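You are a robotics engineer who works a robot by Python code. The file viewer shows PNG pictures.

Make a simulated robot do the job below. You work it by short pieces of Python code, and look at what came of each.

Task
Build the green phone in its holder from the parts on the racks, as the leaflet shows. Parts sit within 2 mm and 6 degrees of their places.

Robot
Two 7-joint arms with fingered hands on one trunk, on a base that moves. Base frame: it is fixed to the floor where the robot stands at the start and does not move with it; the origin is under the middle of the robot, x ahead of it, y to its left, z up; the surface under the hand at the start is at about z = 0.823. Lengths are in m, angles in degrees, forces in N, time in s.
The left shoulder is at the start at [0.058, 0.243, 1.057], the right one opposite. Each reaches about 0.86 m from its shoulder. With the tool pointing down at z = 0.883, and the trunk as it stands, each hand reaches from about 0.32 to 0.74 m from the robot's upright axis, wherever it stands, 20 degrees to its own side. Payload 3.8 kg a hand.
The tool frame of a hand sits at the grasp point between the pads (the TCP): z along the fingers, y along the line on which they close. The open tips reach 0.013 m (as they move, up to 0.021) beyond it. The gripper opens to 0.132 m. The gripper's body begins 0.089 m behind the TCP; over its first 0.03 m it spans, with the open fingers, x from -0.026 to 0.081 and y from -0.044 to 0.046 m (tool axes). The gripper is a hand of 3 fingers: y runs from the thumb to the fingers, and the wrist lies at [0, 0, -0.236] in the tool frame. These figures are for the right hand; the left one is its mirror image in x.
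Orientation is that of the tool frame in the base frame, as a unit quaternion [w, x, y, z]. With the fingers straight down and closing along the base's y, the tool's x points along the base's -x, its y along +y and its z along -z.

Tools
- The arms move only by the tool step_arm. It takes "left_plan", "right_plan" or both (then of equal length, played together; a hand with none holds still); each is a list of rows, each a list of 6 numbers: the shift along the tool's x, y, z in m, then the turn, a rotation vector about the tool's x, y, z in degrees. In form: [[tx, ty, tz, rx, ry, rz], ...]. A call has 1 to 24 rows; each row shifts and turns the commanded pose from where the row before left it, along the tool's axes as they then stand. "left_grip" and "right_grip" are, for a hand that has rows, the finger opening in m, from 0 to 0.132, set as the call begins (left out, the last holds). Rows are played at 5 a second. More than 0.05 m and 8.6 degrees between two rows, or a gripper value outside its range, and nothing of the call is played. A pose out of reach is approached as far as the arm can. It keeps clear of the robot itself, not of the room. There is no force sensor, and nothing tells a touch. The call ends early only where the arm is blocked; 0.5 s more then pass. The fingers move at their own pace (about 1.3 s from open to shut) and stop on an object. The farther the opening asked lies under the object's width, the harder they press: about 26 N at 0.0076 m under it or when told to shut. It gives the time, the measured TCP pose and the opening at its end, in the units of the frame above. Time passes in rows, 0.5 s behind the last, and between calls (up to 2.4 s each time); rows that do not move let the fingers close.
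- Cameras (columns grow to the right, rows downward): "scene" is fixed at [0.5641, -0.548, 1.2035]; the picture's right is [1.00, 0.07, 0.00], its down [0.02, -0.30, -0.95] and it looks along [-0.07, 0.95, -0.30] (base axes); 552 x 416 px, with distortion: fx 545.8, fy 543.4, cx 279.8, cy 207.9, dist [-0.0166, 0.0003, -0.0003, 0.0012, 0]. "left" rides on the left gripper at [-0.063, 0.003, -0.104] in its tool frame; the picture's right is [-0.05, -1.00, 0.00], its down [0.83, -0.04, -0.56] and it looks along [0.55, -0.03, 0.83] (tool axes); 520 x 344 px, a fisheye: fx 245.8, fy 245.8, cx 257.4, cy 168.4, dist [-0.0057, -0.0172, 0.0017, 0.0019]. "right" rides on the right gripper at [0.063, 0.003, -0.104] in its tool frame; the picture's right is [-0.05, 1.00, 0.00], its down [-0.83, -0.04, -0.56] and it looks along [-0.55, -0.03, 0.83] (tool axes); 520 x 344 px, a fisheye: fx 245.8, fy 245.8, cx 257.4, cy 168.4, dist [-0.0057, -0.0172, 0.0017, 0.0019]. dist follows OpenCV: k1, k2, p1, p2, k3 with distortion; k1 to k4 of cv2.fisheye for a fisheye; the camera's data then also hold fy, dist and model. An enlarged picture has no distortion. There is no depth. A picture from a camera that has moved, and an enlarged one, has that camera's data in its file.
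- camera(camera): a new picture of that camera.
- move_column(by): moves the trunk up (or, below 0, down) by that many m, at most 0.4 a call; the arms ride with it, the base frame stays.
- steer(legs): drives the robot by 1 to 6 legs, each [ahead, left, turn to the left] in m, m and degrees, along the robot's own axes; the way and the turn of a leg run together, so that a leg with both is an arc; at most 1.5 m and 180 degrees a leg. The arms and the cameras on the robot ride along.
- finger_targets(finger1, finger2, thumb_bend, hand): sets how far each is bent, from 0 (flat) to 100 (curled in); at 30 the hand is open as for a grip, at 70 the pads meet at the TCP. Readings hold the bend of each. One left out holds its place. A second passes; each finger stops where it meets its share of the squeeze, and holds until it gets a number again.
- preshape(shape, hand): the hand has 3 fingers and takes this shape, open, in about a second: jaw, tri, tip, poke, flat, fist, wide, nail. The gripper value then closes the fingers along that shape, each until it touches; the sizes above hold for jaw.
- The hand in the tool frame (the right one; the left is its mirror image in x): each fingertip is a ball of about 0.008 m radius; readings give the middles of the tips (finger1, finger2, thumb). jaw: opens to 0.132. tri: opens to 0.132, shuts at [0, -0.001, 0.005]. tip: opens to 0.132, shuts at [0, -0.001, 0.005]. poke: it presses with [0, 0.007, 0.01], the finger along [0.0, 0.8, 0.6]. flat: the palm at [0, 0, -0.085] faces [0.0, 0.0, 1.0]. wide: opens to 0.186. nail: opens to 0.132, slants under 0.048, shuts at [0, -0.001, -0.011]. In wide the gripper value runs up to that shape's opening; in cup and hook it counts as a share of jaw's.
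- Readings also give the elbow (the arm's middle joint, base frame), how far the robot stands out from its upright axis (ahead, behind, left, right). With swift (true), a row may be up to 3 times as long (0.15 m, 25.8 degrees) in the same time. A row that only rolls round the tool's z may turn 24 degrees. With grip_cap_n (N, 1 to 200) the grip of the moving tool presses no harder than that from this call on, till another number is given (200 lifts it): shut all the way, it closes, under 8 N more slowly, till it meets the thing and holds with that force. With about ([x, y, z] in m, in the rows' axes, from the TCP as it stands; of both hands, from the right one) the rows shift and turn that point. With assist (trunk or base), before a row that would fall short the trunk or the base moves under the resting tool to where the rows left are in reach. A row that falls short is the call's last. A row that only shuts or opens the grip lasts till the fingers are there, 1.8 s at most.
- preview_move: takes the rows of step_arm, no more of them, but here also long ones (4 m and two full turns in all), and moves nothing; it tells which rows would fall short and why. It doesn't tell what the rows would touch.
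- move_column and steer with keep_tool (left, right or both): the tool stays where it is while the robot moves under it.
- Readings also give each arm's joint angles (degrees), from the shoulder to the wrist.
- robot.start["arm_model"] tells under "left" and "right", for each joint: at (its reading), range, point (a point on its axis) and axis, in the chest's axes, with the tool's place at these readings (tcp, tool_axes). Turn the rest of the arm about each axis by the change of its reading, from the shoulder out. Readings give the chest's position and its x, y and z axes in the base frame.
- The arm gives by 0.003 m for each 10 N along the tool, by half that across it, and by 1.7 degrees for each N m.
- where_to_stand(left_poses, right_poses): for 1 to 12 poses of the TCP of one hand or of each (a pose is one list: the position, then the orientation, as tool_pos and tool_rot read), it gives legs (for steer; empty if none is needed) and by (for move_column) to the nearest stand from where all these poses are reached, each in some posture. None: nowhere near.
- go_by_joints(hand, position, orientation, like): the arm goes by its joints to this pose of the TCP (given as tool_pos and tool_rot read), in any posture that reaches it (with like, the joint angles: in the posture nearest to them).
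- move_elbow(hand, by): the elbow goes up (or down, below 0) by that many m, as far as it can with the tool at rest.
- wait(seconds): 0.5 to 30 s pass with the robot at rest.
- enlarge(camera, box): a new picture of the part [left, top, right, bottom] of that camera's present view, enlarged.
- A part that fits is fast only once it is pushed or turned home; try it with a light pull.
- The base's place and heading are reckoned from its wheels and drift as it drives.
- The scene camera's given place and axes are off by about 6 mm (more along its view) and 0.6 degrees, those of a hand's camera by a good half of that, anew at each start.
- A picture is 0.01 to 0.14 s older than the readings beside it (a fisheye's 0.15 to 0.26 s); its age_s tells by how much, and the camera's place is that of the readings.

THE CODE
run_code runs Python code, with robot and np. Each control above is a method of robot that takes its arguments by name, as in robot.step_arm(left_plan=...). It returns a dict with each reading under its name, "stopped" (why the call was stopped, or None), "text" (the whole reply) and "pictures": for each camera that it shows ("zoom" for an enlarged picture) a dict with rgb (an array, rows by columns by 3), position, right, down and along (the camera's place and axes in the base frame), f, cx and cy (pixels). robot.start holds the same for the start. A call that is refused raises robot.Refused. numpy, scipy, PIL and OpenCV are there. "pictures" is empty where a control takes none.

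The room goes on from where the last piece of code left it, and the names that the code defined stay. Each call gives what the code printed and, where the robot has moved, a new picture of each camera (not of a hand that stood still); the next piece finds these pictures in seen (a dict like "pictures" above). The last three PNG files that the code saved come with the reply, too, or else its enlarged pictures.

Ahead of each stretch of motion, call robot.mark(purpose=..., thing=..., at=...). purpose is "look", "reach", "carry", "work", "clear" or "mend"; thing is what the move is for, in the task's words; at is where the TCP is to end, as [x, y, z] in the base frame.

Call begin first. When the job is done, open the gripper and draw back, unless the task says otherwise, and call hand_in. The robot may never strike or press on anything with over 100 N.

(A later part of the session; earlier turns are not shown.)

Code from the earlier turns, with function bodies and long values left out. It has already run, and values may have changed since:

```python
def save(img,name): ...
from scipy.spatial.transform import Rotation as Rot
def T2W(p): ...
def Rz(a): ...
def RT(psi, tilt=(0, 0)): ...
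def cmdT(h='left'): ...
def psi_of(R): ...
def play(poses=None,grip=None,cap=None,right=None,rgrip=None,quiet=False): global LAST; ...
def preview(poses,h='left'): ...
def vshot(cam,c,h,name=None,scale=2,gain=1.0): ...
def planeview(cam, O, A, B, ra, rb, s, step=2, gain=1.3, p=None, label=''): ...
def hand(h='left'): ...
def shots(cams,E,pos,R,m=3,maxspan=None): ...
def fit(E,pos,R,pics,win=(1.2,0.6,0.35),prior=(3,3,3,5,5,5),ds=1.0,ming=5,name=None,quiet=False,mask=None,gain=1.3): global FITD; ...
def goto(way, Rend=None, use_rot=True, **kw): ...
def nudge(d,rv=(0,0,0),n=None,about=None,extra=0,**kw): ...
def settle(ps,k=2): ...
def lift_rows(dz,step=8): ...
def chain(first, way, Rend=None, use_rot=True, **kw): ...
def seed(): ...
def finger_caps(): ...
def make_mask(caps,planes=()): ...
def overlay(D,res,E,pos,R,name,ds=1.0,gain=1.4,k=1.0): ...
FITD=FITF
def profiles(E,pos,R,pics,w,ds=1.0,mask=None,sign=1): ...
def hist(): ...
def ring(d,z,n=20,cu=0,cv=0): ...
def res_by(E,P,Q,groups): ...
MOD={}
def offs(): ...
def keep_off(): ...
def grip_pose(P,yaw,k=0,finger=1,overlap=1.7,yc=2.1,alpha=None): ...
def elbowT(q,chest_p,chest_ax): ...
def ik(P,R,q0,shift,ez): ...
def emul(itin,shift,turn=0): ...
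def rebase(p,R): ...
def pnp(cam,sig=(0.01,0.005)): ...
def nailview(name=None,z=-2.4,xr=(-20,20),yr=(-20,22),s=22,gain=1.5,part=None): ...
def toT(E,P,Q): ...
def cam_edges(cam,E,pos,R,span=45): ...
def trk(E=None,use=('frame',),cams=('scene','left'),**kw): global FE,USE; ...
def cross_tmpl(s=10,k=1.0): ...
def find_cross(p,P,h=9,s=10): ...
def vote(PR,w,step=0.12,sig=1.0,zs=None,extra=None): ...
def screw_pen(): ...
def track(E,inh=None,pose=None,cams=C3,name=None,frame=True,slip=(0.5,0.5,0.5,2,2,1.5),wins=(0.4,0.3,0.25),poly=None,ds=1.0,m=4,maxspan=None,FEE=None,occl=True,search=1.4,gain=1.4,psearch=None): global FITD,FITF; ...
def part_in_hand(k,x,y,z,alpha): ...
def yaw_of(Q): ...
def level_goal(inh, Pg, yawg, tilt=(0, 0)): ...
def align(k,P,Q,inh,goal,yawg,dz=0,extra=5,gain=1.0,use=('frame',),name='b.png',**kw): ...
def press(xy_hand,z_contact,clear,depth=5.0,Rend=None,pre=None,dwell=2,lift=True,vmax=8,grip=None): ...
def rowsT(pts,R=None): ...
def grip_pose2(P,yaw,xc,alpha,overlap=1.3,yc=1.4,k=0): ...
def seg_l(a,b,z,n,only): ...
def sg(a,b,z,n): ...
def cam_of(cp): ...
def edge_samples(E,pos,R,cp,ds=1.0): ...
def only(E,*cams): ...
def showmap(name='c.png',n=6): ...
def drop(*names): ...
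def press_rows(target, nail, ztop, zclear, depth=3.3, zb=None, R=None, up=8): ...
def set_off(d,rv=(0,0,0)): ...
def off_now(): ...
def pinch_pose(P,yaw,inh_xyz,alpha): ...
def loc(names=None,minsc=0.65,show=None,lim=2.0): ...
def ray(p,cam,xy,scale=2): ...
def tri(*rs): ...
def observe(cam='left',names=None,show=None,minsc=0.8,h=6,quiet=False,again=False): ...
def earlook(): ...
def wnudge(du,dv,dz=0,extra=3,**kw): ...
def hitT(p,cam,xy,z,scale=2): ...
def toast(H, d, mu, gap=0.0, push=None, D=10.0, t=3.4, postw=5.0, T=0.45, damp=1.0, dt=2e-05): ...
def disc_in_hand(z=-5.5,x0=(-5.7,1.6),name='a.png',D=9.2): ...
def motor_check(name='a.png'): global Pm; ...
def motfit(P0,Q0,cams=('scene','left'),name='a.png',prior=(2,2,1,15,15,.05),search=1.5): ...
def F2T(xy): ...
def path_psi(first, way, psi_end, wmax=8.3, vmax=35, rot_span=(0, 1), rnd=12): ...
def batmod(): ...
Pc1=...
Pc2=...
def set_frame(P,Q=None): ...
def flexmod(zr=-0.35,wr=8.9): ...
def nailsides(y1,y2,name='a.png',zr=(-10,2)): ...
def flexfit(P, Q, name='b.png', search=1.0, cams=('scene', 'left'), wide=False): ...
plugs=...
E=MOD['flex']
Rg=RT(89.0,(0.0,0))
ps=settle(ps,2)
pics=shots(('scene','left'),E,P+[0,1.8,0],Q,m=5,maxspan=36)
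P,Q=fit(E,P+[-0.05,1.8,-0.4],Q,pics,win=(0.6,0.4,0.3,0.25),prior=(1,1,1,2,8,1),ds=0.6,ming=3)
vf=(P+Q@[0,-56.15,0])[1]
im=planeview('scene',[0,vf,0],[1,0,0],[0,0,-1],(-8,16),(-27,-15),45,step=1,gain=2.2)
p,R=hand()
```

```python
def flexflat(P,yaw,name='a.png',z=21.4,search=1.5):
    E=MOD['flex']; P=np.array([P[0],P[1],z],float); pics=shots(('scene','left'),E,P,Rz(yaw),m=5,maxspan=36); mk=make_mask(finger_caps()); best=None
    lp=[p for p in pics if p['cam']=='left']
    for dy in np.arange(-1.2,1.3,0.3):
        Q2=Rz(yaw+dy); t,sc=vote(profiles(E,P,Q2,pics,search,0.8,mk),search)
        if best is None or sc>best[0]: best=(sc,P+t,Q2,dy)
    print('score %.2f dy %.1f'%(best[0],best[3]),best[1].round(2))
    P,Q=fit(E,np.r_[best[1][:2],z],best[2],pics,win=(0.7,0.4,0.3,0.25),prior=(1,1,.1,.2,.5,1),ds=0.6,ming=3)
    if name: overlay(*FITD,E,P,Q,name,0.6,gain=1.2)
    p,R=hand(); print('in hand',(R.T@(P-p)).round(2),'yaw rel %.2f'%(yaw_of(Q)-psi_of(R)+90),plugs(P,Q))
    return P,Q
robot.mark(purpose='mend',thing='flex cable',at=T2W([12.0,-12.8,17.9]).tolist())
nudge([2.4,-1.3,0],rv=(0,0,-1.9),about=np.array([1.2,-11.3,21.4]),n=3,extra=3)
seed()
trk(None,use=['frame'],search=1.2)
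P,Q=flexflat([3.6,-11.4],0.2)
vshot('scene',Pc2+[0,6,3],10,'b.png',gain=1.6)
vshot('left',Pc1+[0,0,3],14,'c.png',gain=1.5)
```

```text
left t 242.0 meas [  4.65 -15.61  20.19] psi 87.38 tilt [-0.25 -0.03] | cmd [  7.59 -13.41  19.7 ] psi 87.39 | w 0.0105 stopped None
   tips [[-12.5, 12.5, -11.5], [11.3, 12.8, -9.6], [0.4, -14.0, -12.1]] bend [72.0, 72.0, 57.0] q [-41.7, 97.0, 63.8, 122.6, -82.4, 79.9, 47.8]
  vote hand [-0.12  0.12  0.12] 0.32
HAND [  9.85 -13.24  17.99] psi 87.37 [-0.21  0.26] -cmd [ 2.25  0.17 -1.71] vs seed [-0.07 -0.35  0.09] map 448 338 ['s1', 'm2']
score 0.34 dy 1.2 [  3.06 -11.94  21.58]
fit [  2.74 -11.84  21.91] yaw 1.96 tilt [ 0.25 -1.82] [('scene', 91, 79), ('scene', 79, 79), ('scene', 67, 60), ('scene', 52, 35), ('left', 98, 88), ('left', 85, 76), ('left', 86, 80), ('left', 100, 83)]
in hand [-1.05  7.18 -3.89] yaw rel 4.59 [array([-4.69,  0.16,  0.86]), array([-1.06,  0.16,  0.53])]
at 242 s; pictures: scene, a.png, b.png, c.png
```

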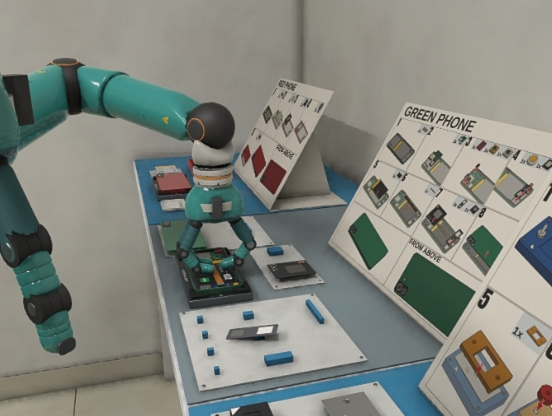

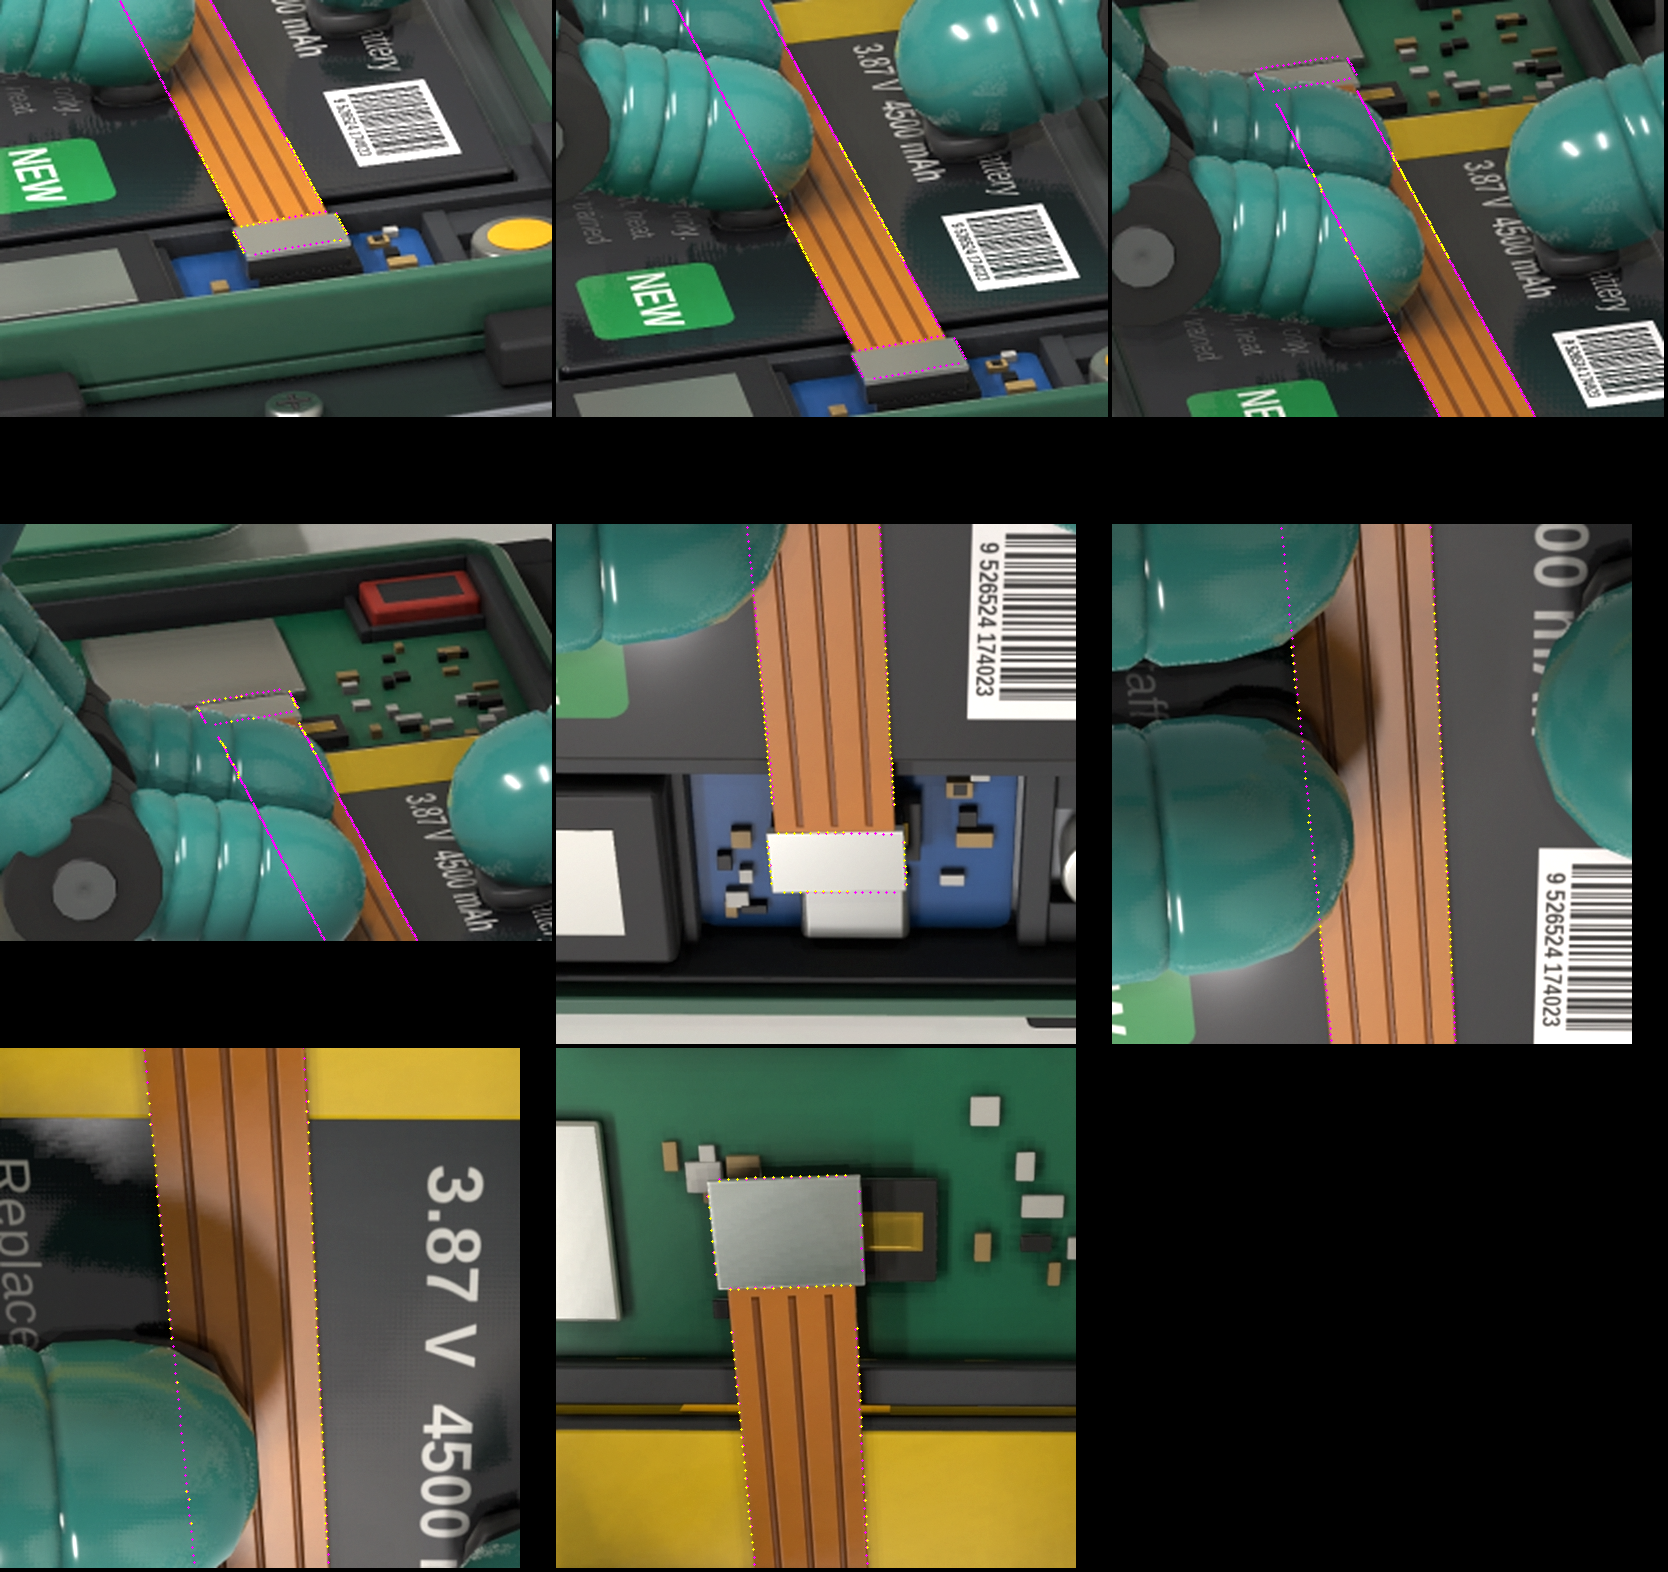

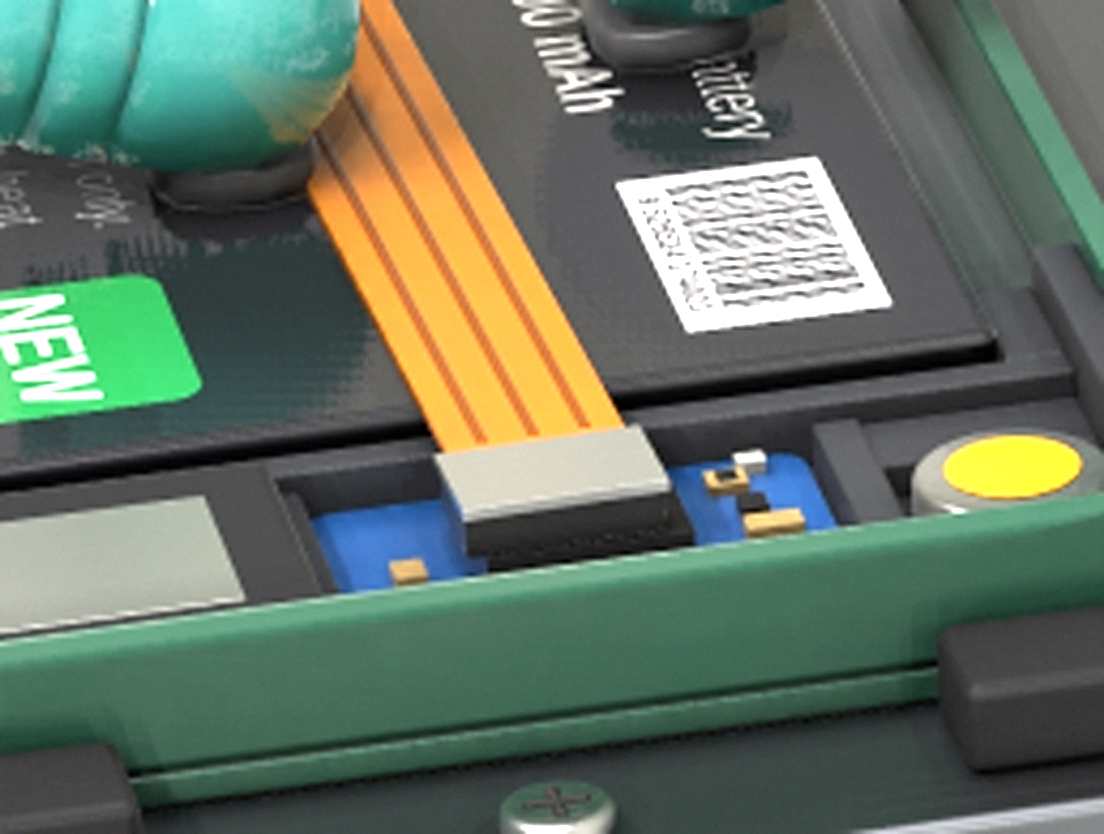

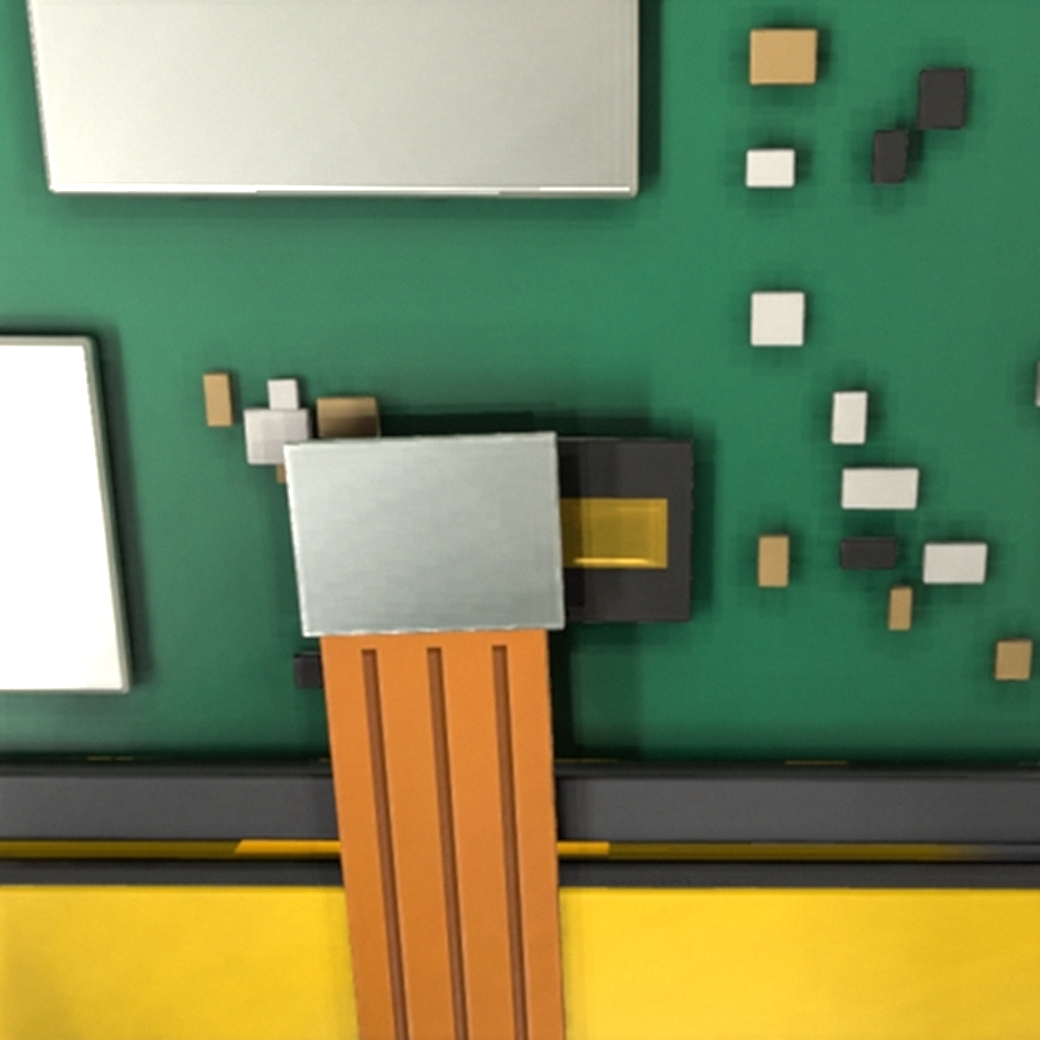

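```python
keep_off()
nudge([2.1,0.1,0],rv=(0,0,-2.2),about=np.array([2.7,-12.5,21.4]),n=3,extra=3)
seed()
trk(None,use=['frame'],search=1.2)
P,Q=flexflat([4.7,-11.9],0.6,z=21.7)
vshot('scene',[1,-24,22],5,'b.png',gain=2.2)
vshot('left',Pc1+[0,0,3],14,'c.png',gain=1.5)
```

```text
left t 243.3 meas [  7.46 -17.21  19.99] psi 85.32 tilt [-0.16  0.04] | cmd [  9.66 -13.58  19.7 ] psi 85.19 | w 0.0105 stopped None
   tips [[-12.5, 12.5, -11.5], [11.3, 12.8, -9.6], [0.4, -14.0, -12.1]] bend [72.0, 72.0, 57.0] q [-41.5, 97.2, 63.6, 122.3, -82.4, 79.9, 45.7]
  vote hand [-0.12 -0.    0.12] 0.23
HAND [ 11.24 -13.68  18.07] psi 85.33 [-0.19  0.23] -cmd [ 1.58 -0.1  -1.63] vs seed [-0.67 -0.27  0.08] map 451 314 ['s1', 'm2']
score 0.36 dy 1.2 [  3.2  -11.84  22.48]
fit [  3.22 -11.81  22.19] yaw 2.09 tilt [ 0.49 -1.23] [('scene', 85, 53), ('scene', 89, 83), ('scene', 59, 51), ('scene', 27, 18), ('left', 100, 86), ('left', 90, 78), ('left', 84, 79), ('left', 100, 77)]
in hand [-1.2   8.16 -4.09] yaw rel 6.77 [array([-4.37,  0.2 ,  1.38]), array([-0.48,  0.21,  0.57])]
at 243 s; pictures: scene, a.png, b.png, c.png
```

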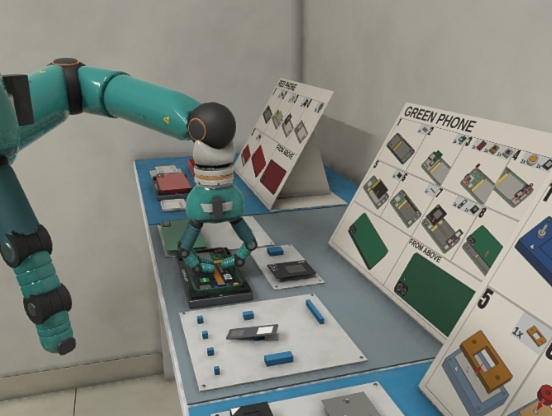

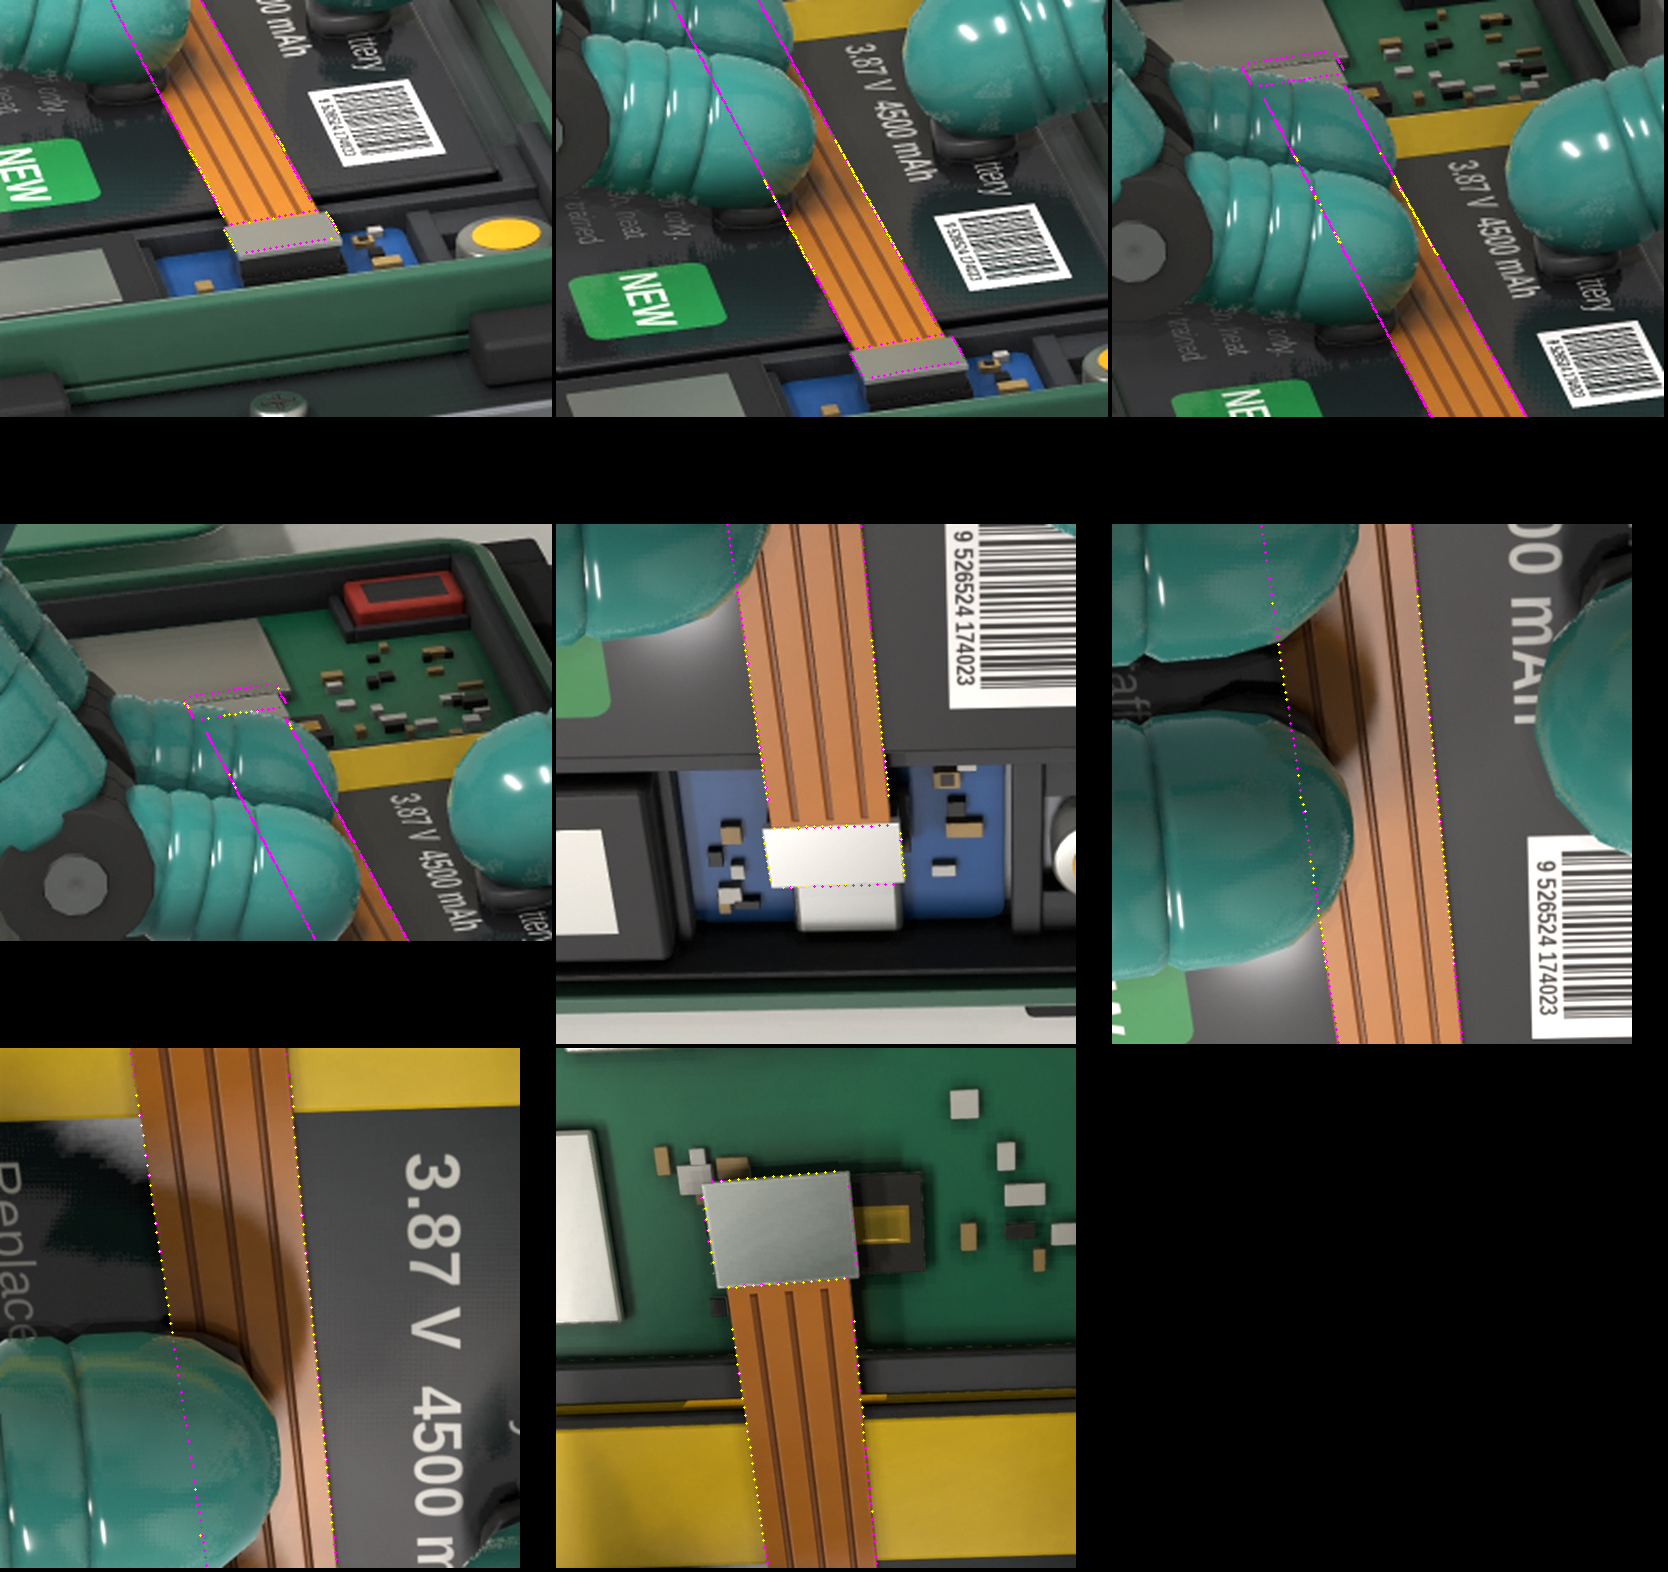

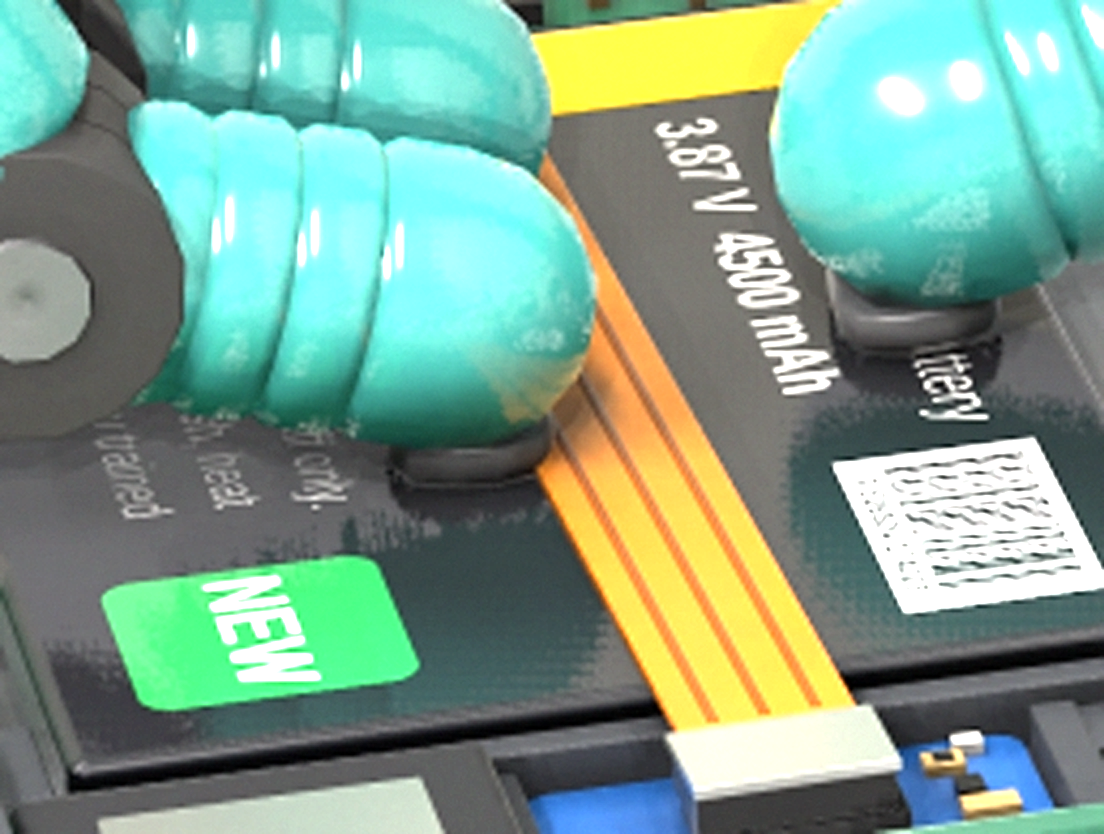

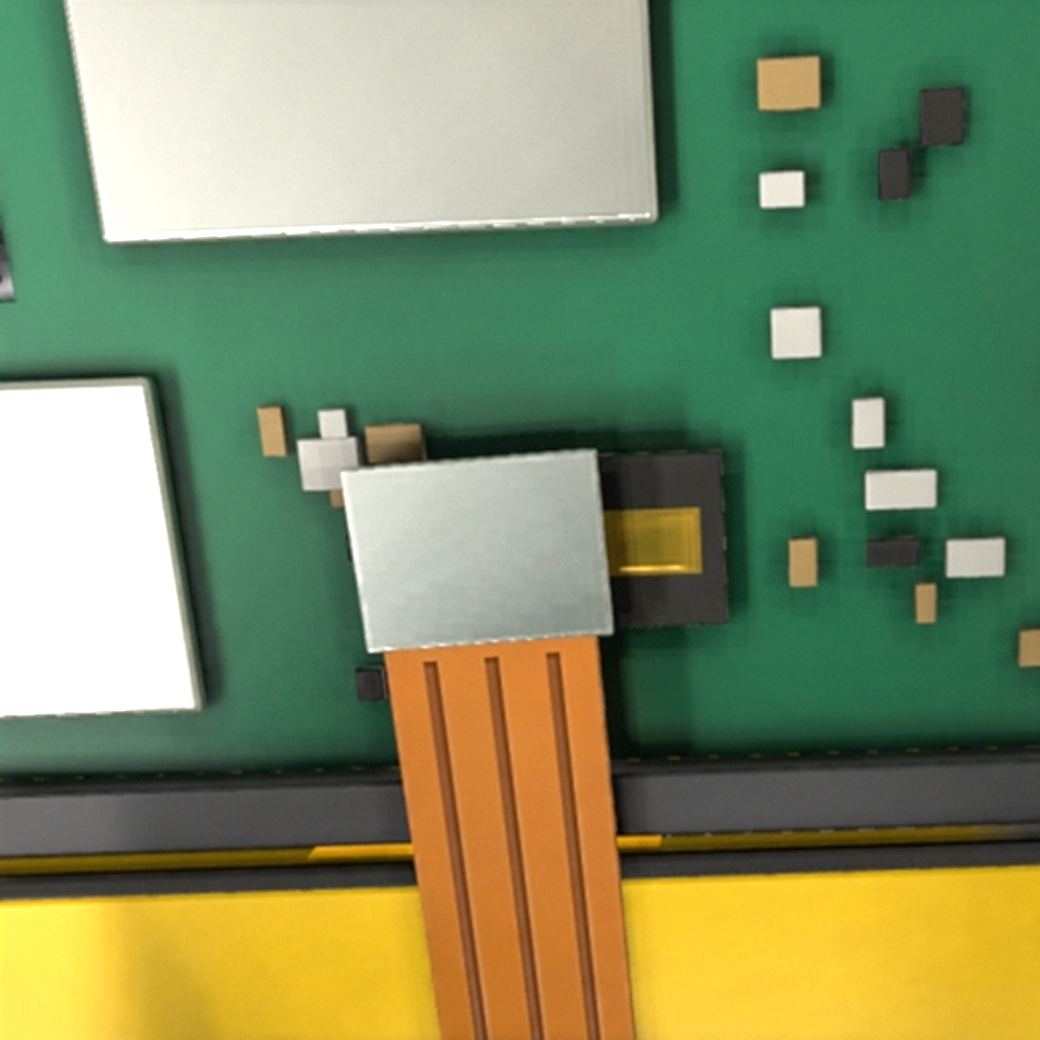

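```python
keep_off(); p,R=hand()
set_off((1.9,0.1,-2.2),off_now()[1])
Rg=RT(89.0,(3.0,0))
def at_nail(R,t,n): return np.array(t,float)-R@np.array(n,float)
N2=[12.2,10.2,-2.9]
g0=at_nail(Rg,[-6.0,41.3,20.3],N2); g1=at_nail(Rg,[-0.5,41.3,20.3],N2); print(g0,g1)
for nm,n in (('f1',[-11.6,12,-2.9]),('th',[0.5,-11,-2.5])): print(nm,(g0+Rg@n).round(1))
robot.mark(purpose='mend',thing='flex cable',at=T2W(g1).tolist())
ps=lift_rows(3,6)[:1]
ps=chain(ps,[[p[0],p[1],25.5],[g0[0],g0[1],25.5],[g0[0],g0[1],21.5]],Rg,vmax=18,rnd=5)
ps+=rowsT([g0+[0,0,1.4],g0,g0+[0.5,0,0],g0+[2,0,0],g0+[3.8,0,0],g1],Rg)
ps=settle(ps,3); print(len(ps)); preview(ps)
play(ps)
seed()
trk(None,use=['frame'],search=1.2)
P,Q=flexflat([5.0,-11.8],0.3,z=21.7)
vshot('scene',Pc1+[0,0,3],8,'b.png',gain=2.0)
vshot('scene',Pc2+[0,0,3],8,'c.png',gain=2.0)
```

```text
[ 4.4114 53.4554 18.0331] [ 9.9114 53.4554 18.0331]
f1 [-7.4 65.1 21.5]
th [15.4 52.6 20.5]
16
left t 246.6 meas [ 5.95 50.38 18.89] psi 88.77 tilt [ 2.86 -0.55] | cmd [ 8.01 53.36 20.23] psi 88.86 | w 0.0105 stopped None
   tips [[-12.5, 12.5, -11.5], [11.3, 12.8, -9.6], [0.4, -14.0, -12.1]] bend [72.0, 72.0, 57.0] q [-43.7, 90.0, 65.2, 119.2, -86.1, 83.6, 39.7]

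HAND [10.54 52.9  18.37] psi 88.76 [ 3.01 -0.22] -cmd [ 2.53 -0.45 -1.86] vs seed [ 0.63 -0.55  0.34] map 555 409 ['m1', 'm3', 'm4', 'b2', 'h2']
score 0.21 dy -1.2 [  3.74 -12.22  21.52]
fit [  3.85 -12.16  21.5 ] yaw -1.68 tilt [ 0.02 -1.51] [('scene', 76, 48), ('scene', 102, 102), ('scene', 102, 93), ('scene', 95, 68), ('left', 93, 57), ('left', 102, 88), ('left', 102, 97), ('left', 90, 80)]
in hand [64.94  5.27 -6.56] yaw rel -0.44 [array([-0.23, -0.16,  0.35]), array([-3.33, -0.18,  0.24])]
at 247 s; pictures: scene, left, a.png, b.png, c.png
```

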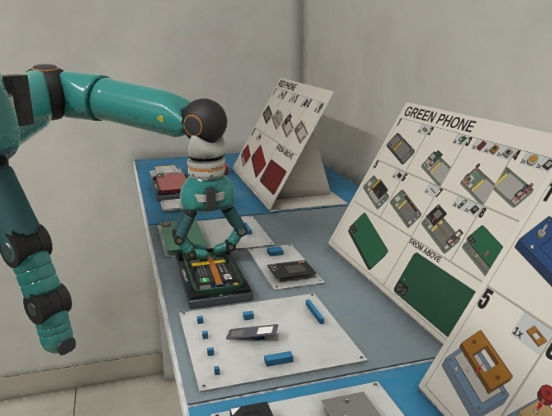

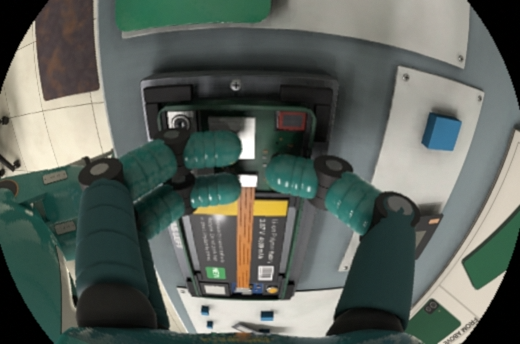

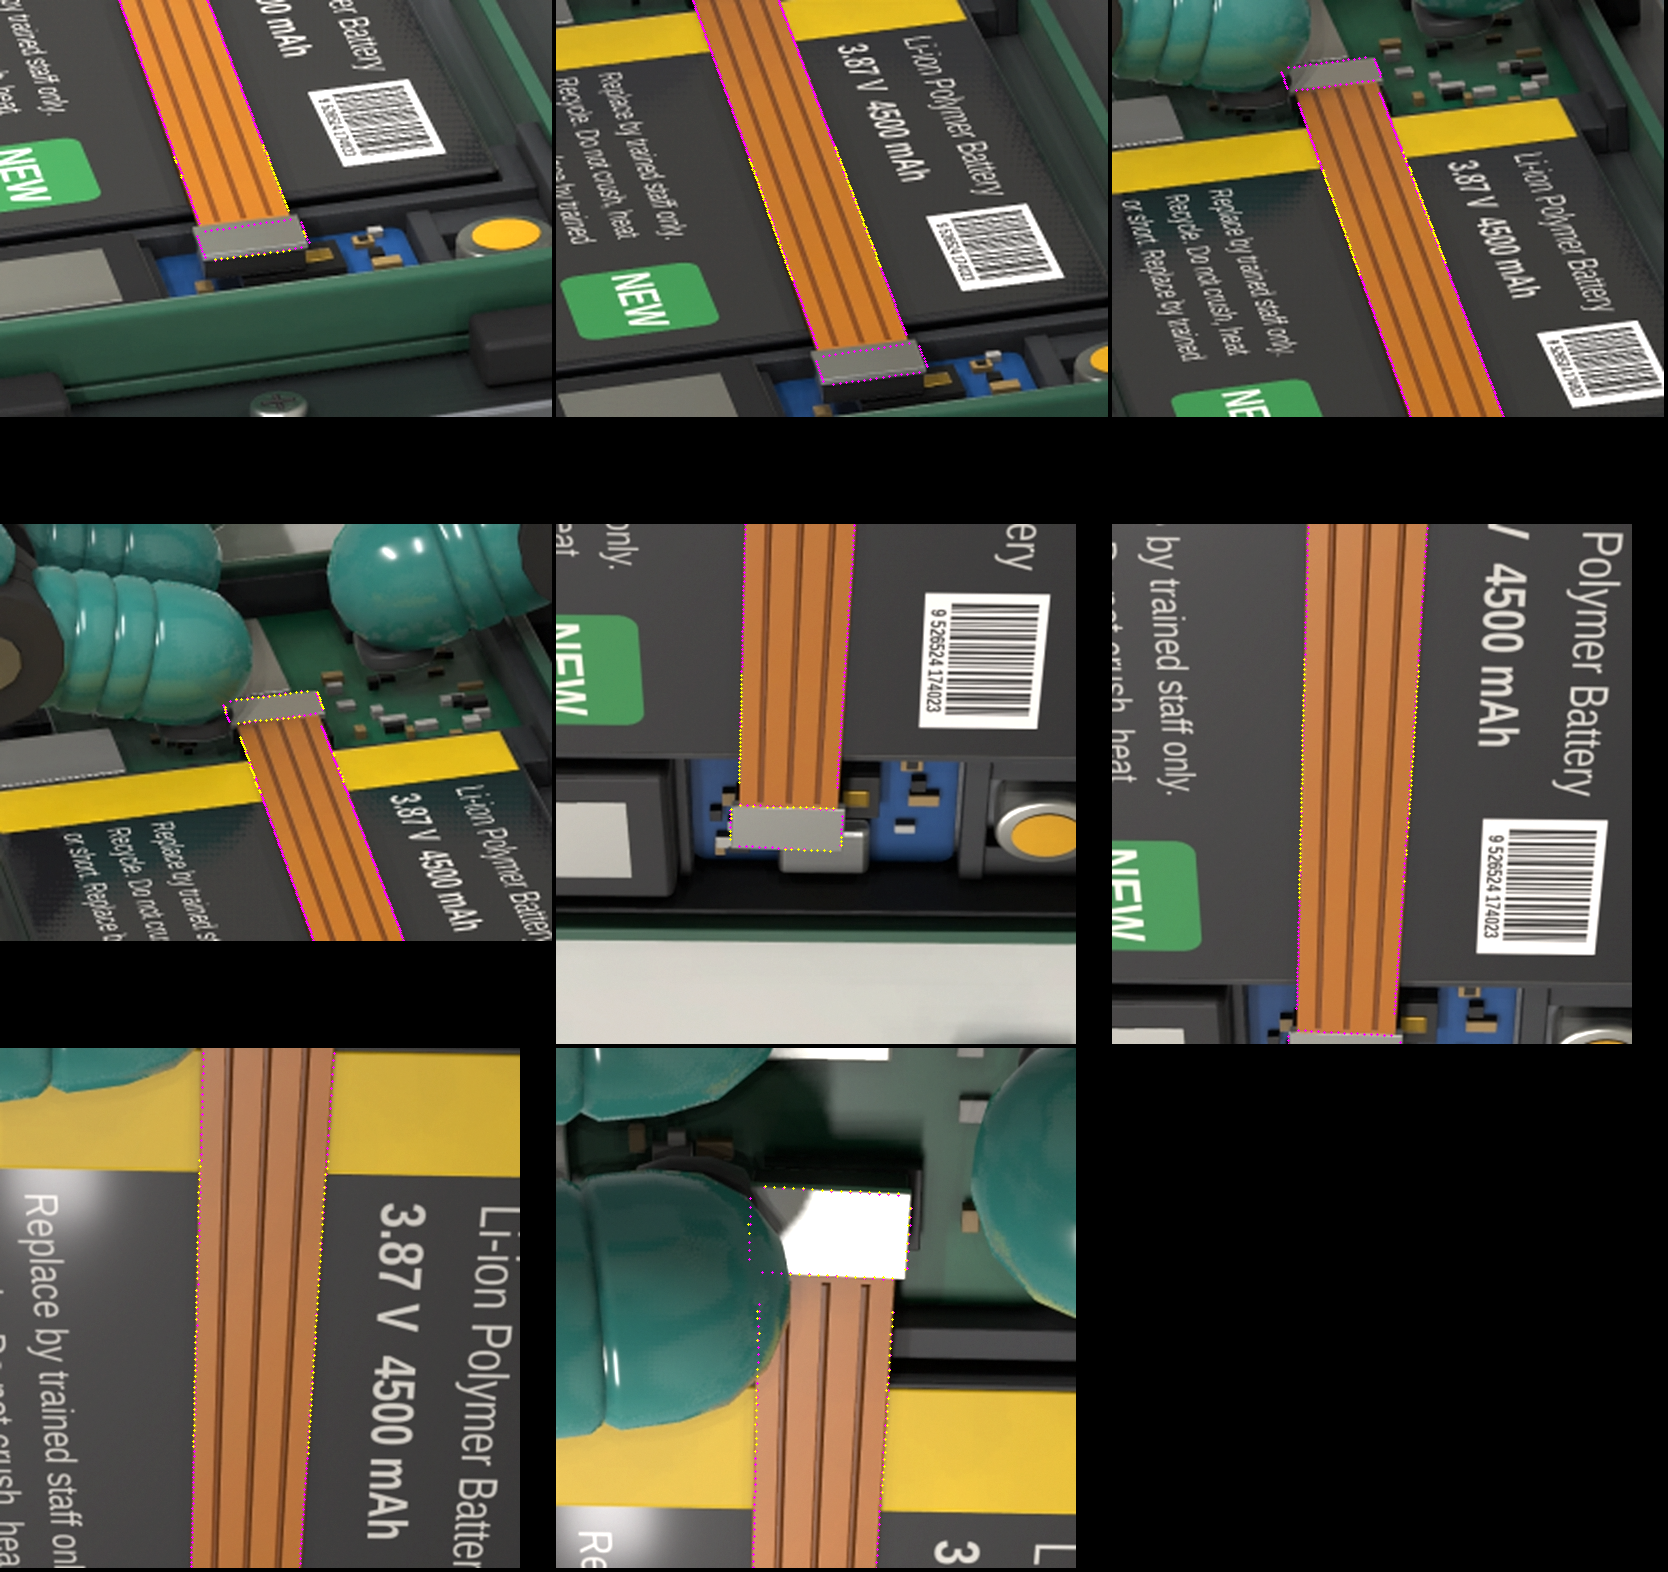

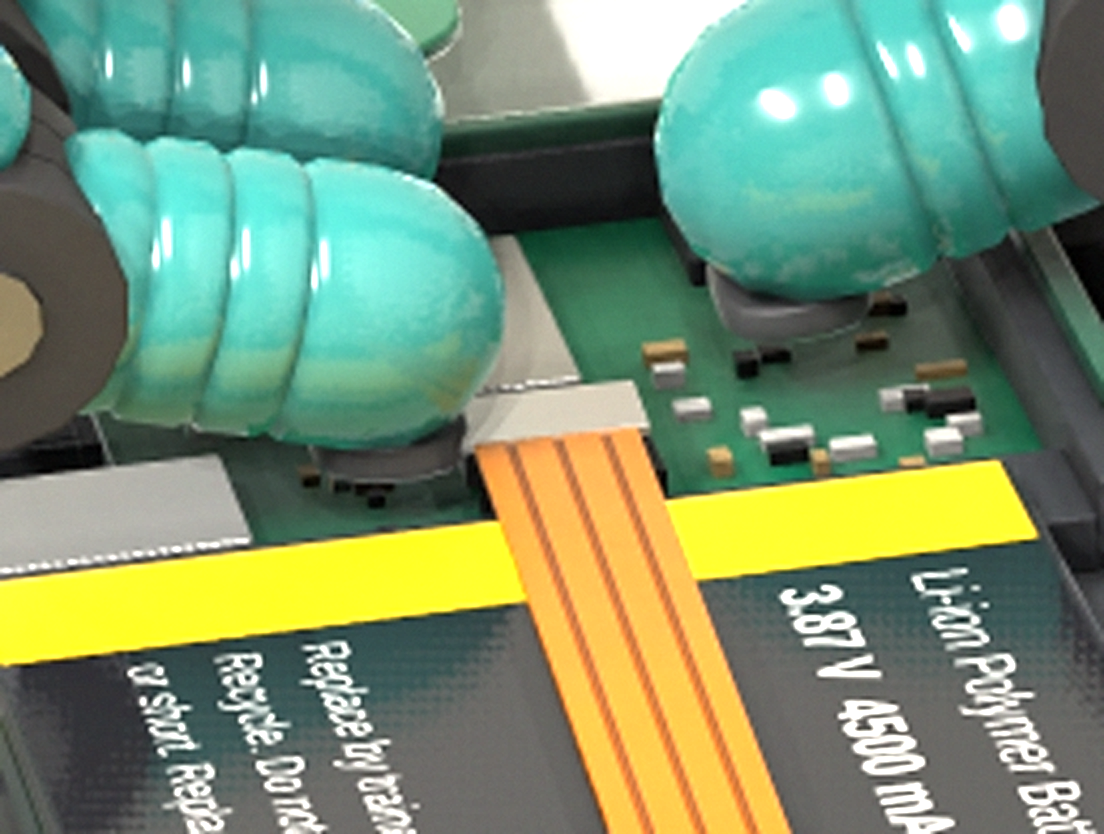

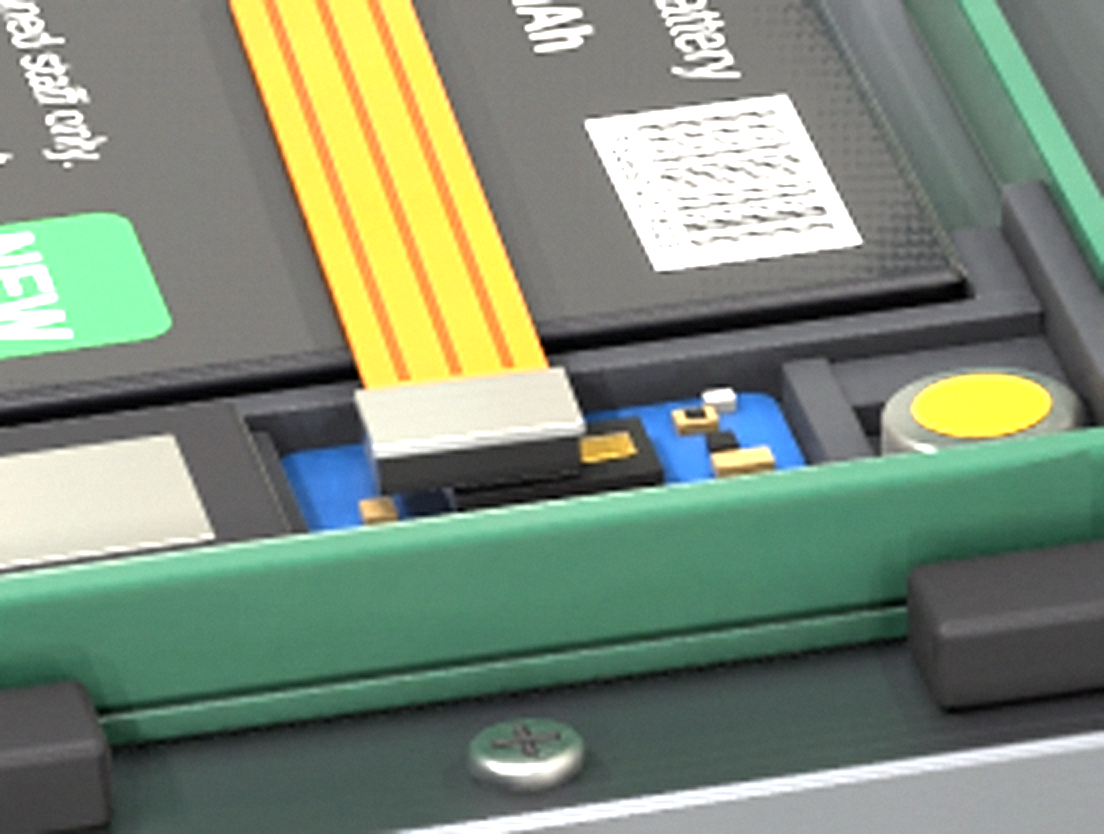

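```python
keep_off(); p,R=hand()
set_off((2.2,0.0,-1.9),off_now()[1])
Rg=RT(88.0,(0.2,0))
robot.mark(purpose='mend',thing='flex cable',at=T2W([11.5,-8,17.8]).tolist())
c,Rc=cmdT()
ps=[(c+[-1.5,0,1.0],Rc)]
ps=chain(ps,[[8,p[1],26],[7.0,-8,26],[7.0,-8,21.0]],Rg,vmax=18,rnd=5)
ps+=rowsT([[7,-8,18.8],[7,-8,17.2],[7.3,-8,16.8],[8.5,-8,16.8],[9.8,-8,16.8],[10.9,-8,16.8]],Rg)
ps=settle(ps,3); print(len(ps)); preview(ps)
play(ps)
seed()
trk(None,use=['frame'],search=1.2)
P,Q=flexflat([4.9,-12.1],-0.6,z=21.5)
vshot('scene',[1,-20,22],5,'b.png',gain=2.2)
vshot('scene',Pc2+[0,0,3],8,'c.png',gain=2.0)
```

```text
15
left t 249.9 meas [  6.18 -11.28  19.29] psi 87.95 tilt [ 0.29 -0.22] | cmd [ 8.7 -8.  18.7] psi 88.11 | w 0.0107 stopped None
   tips [[-12.5, 12.5, -11.5], [12.2, 12.5, -10.5], [0.4, -14.0, -12.1]] bend [72.0, 72.0, 57.0] q [-41.3, 96.5, 63.1, 122.4, -83.1, 80.2, 47.9]
  vote hand [-0.12 -0.    0.12] 0.22
HAND [10.22 -7.94 17.3 ] psi 87.93 [0.33 0.07] -cmd [ 1.52  0.06 -1.4 ] vs seed [-0.68  0.06  0.5 ] map 673 452 ['s1', 'm2']
score 0.22 dy 1.2 [  6.4  -11.68  21.56]
fit [  5.93 -11.57  22.26] yaw 1.49 tilt [ 0.1  -1.43] [('scene', 73, 67), ('scene', 97, 90), ('scene', 63, 53), ('scene', 51, 36), ('left', 74, 68), ('left', 98, 94), ('left', 94, 86), ('left', 100, 100)]
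in hand [ 3.76  4.16 -4.98] yaw rel 3.56 [array([-1.09,  0.44,  1.11]), array([1.68, 0.41, 1.  ])]
at 250 s; pictures: scene, left, a.png, b.png, c.png
```

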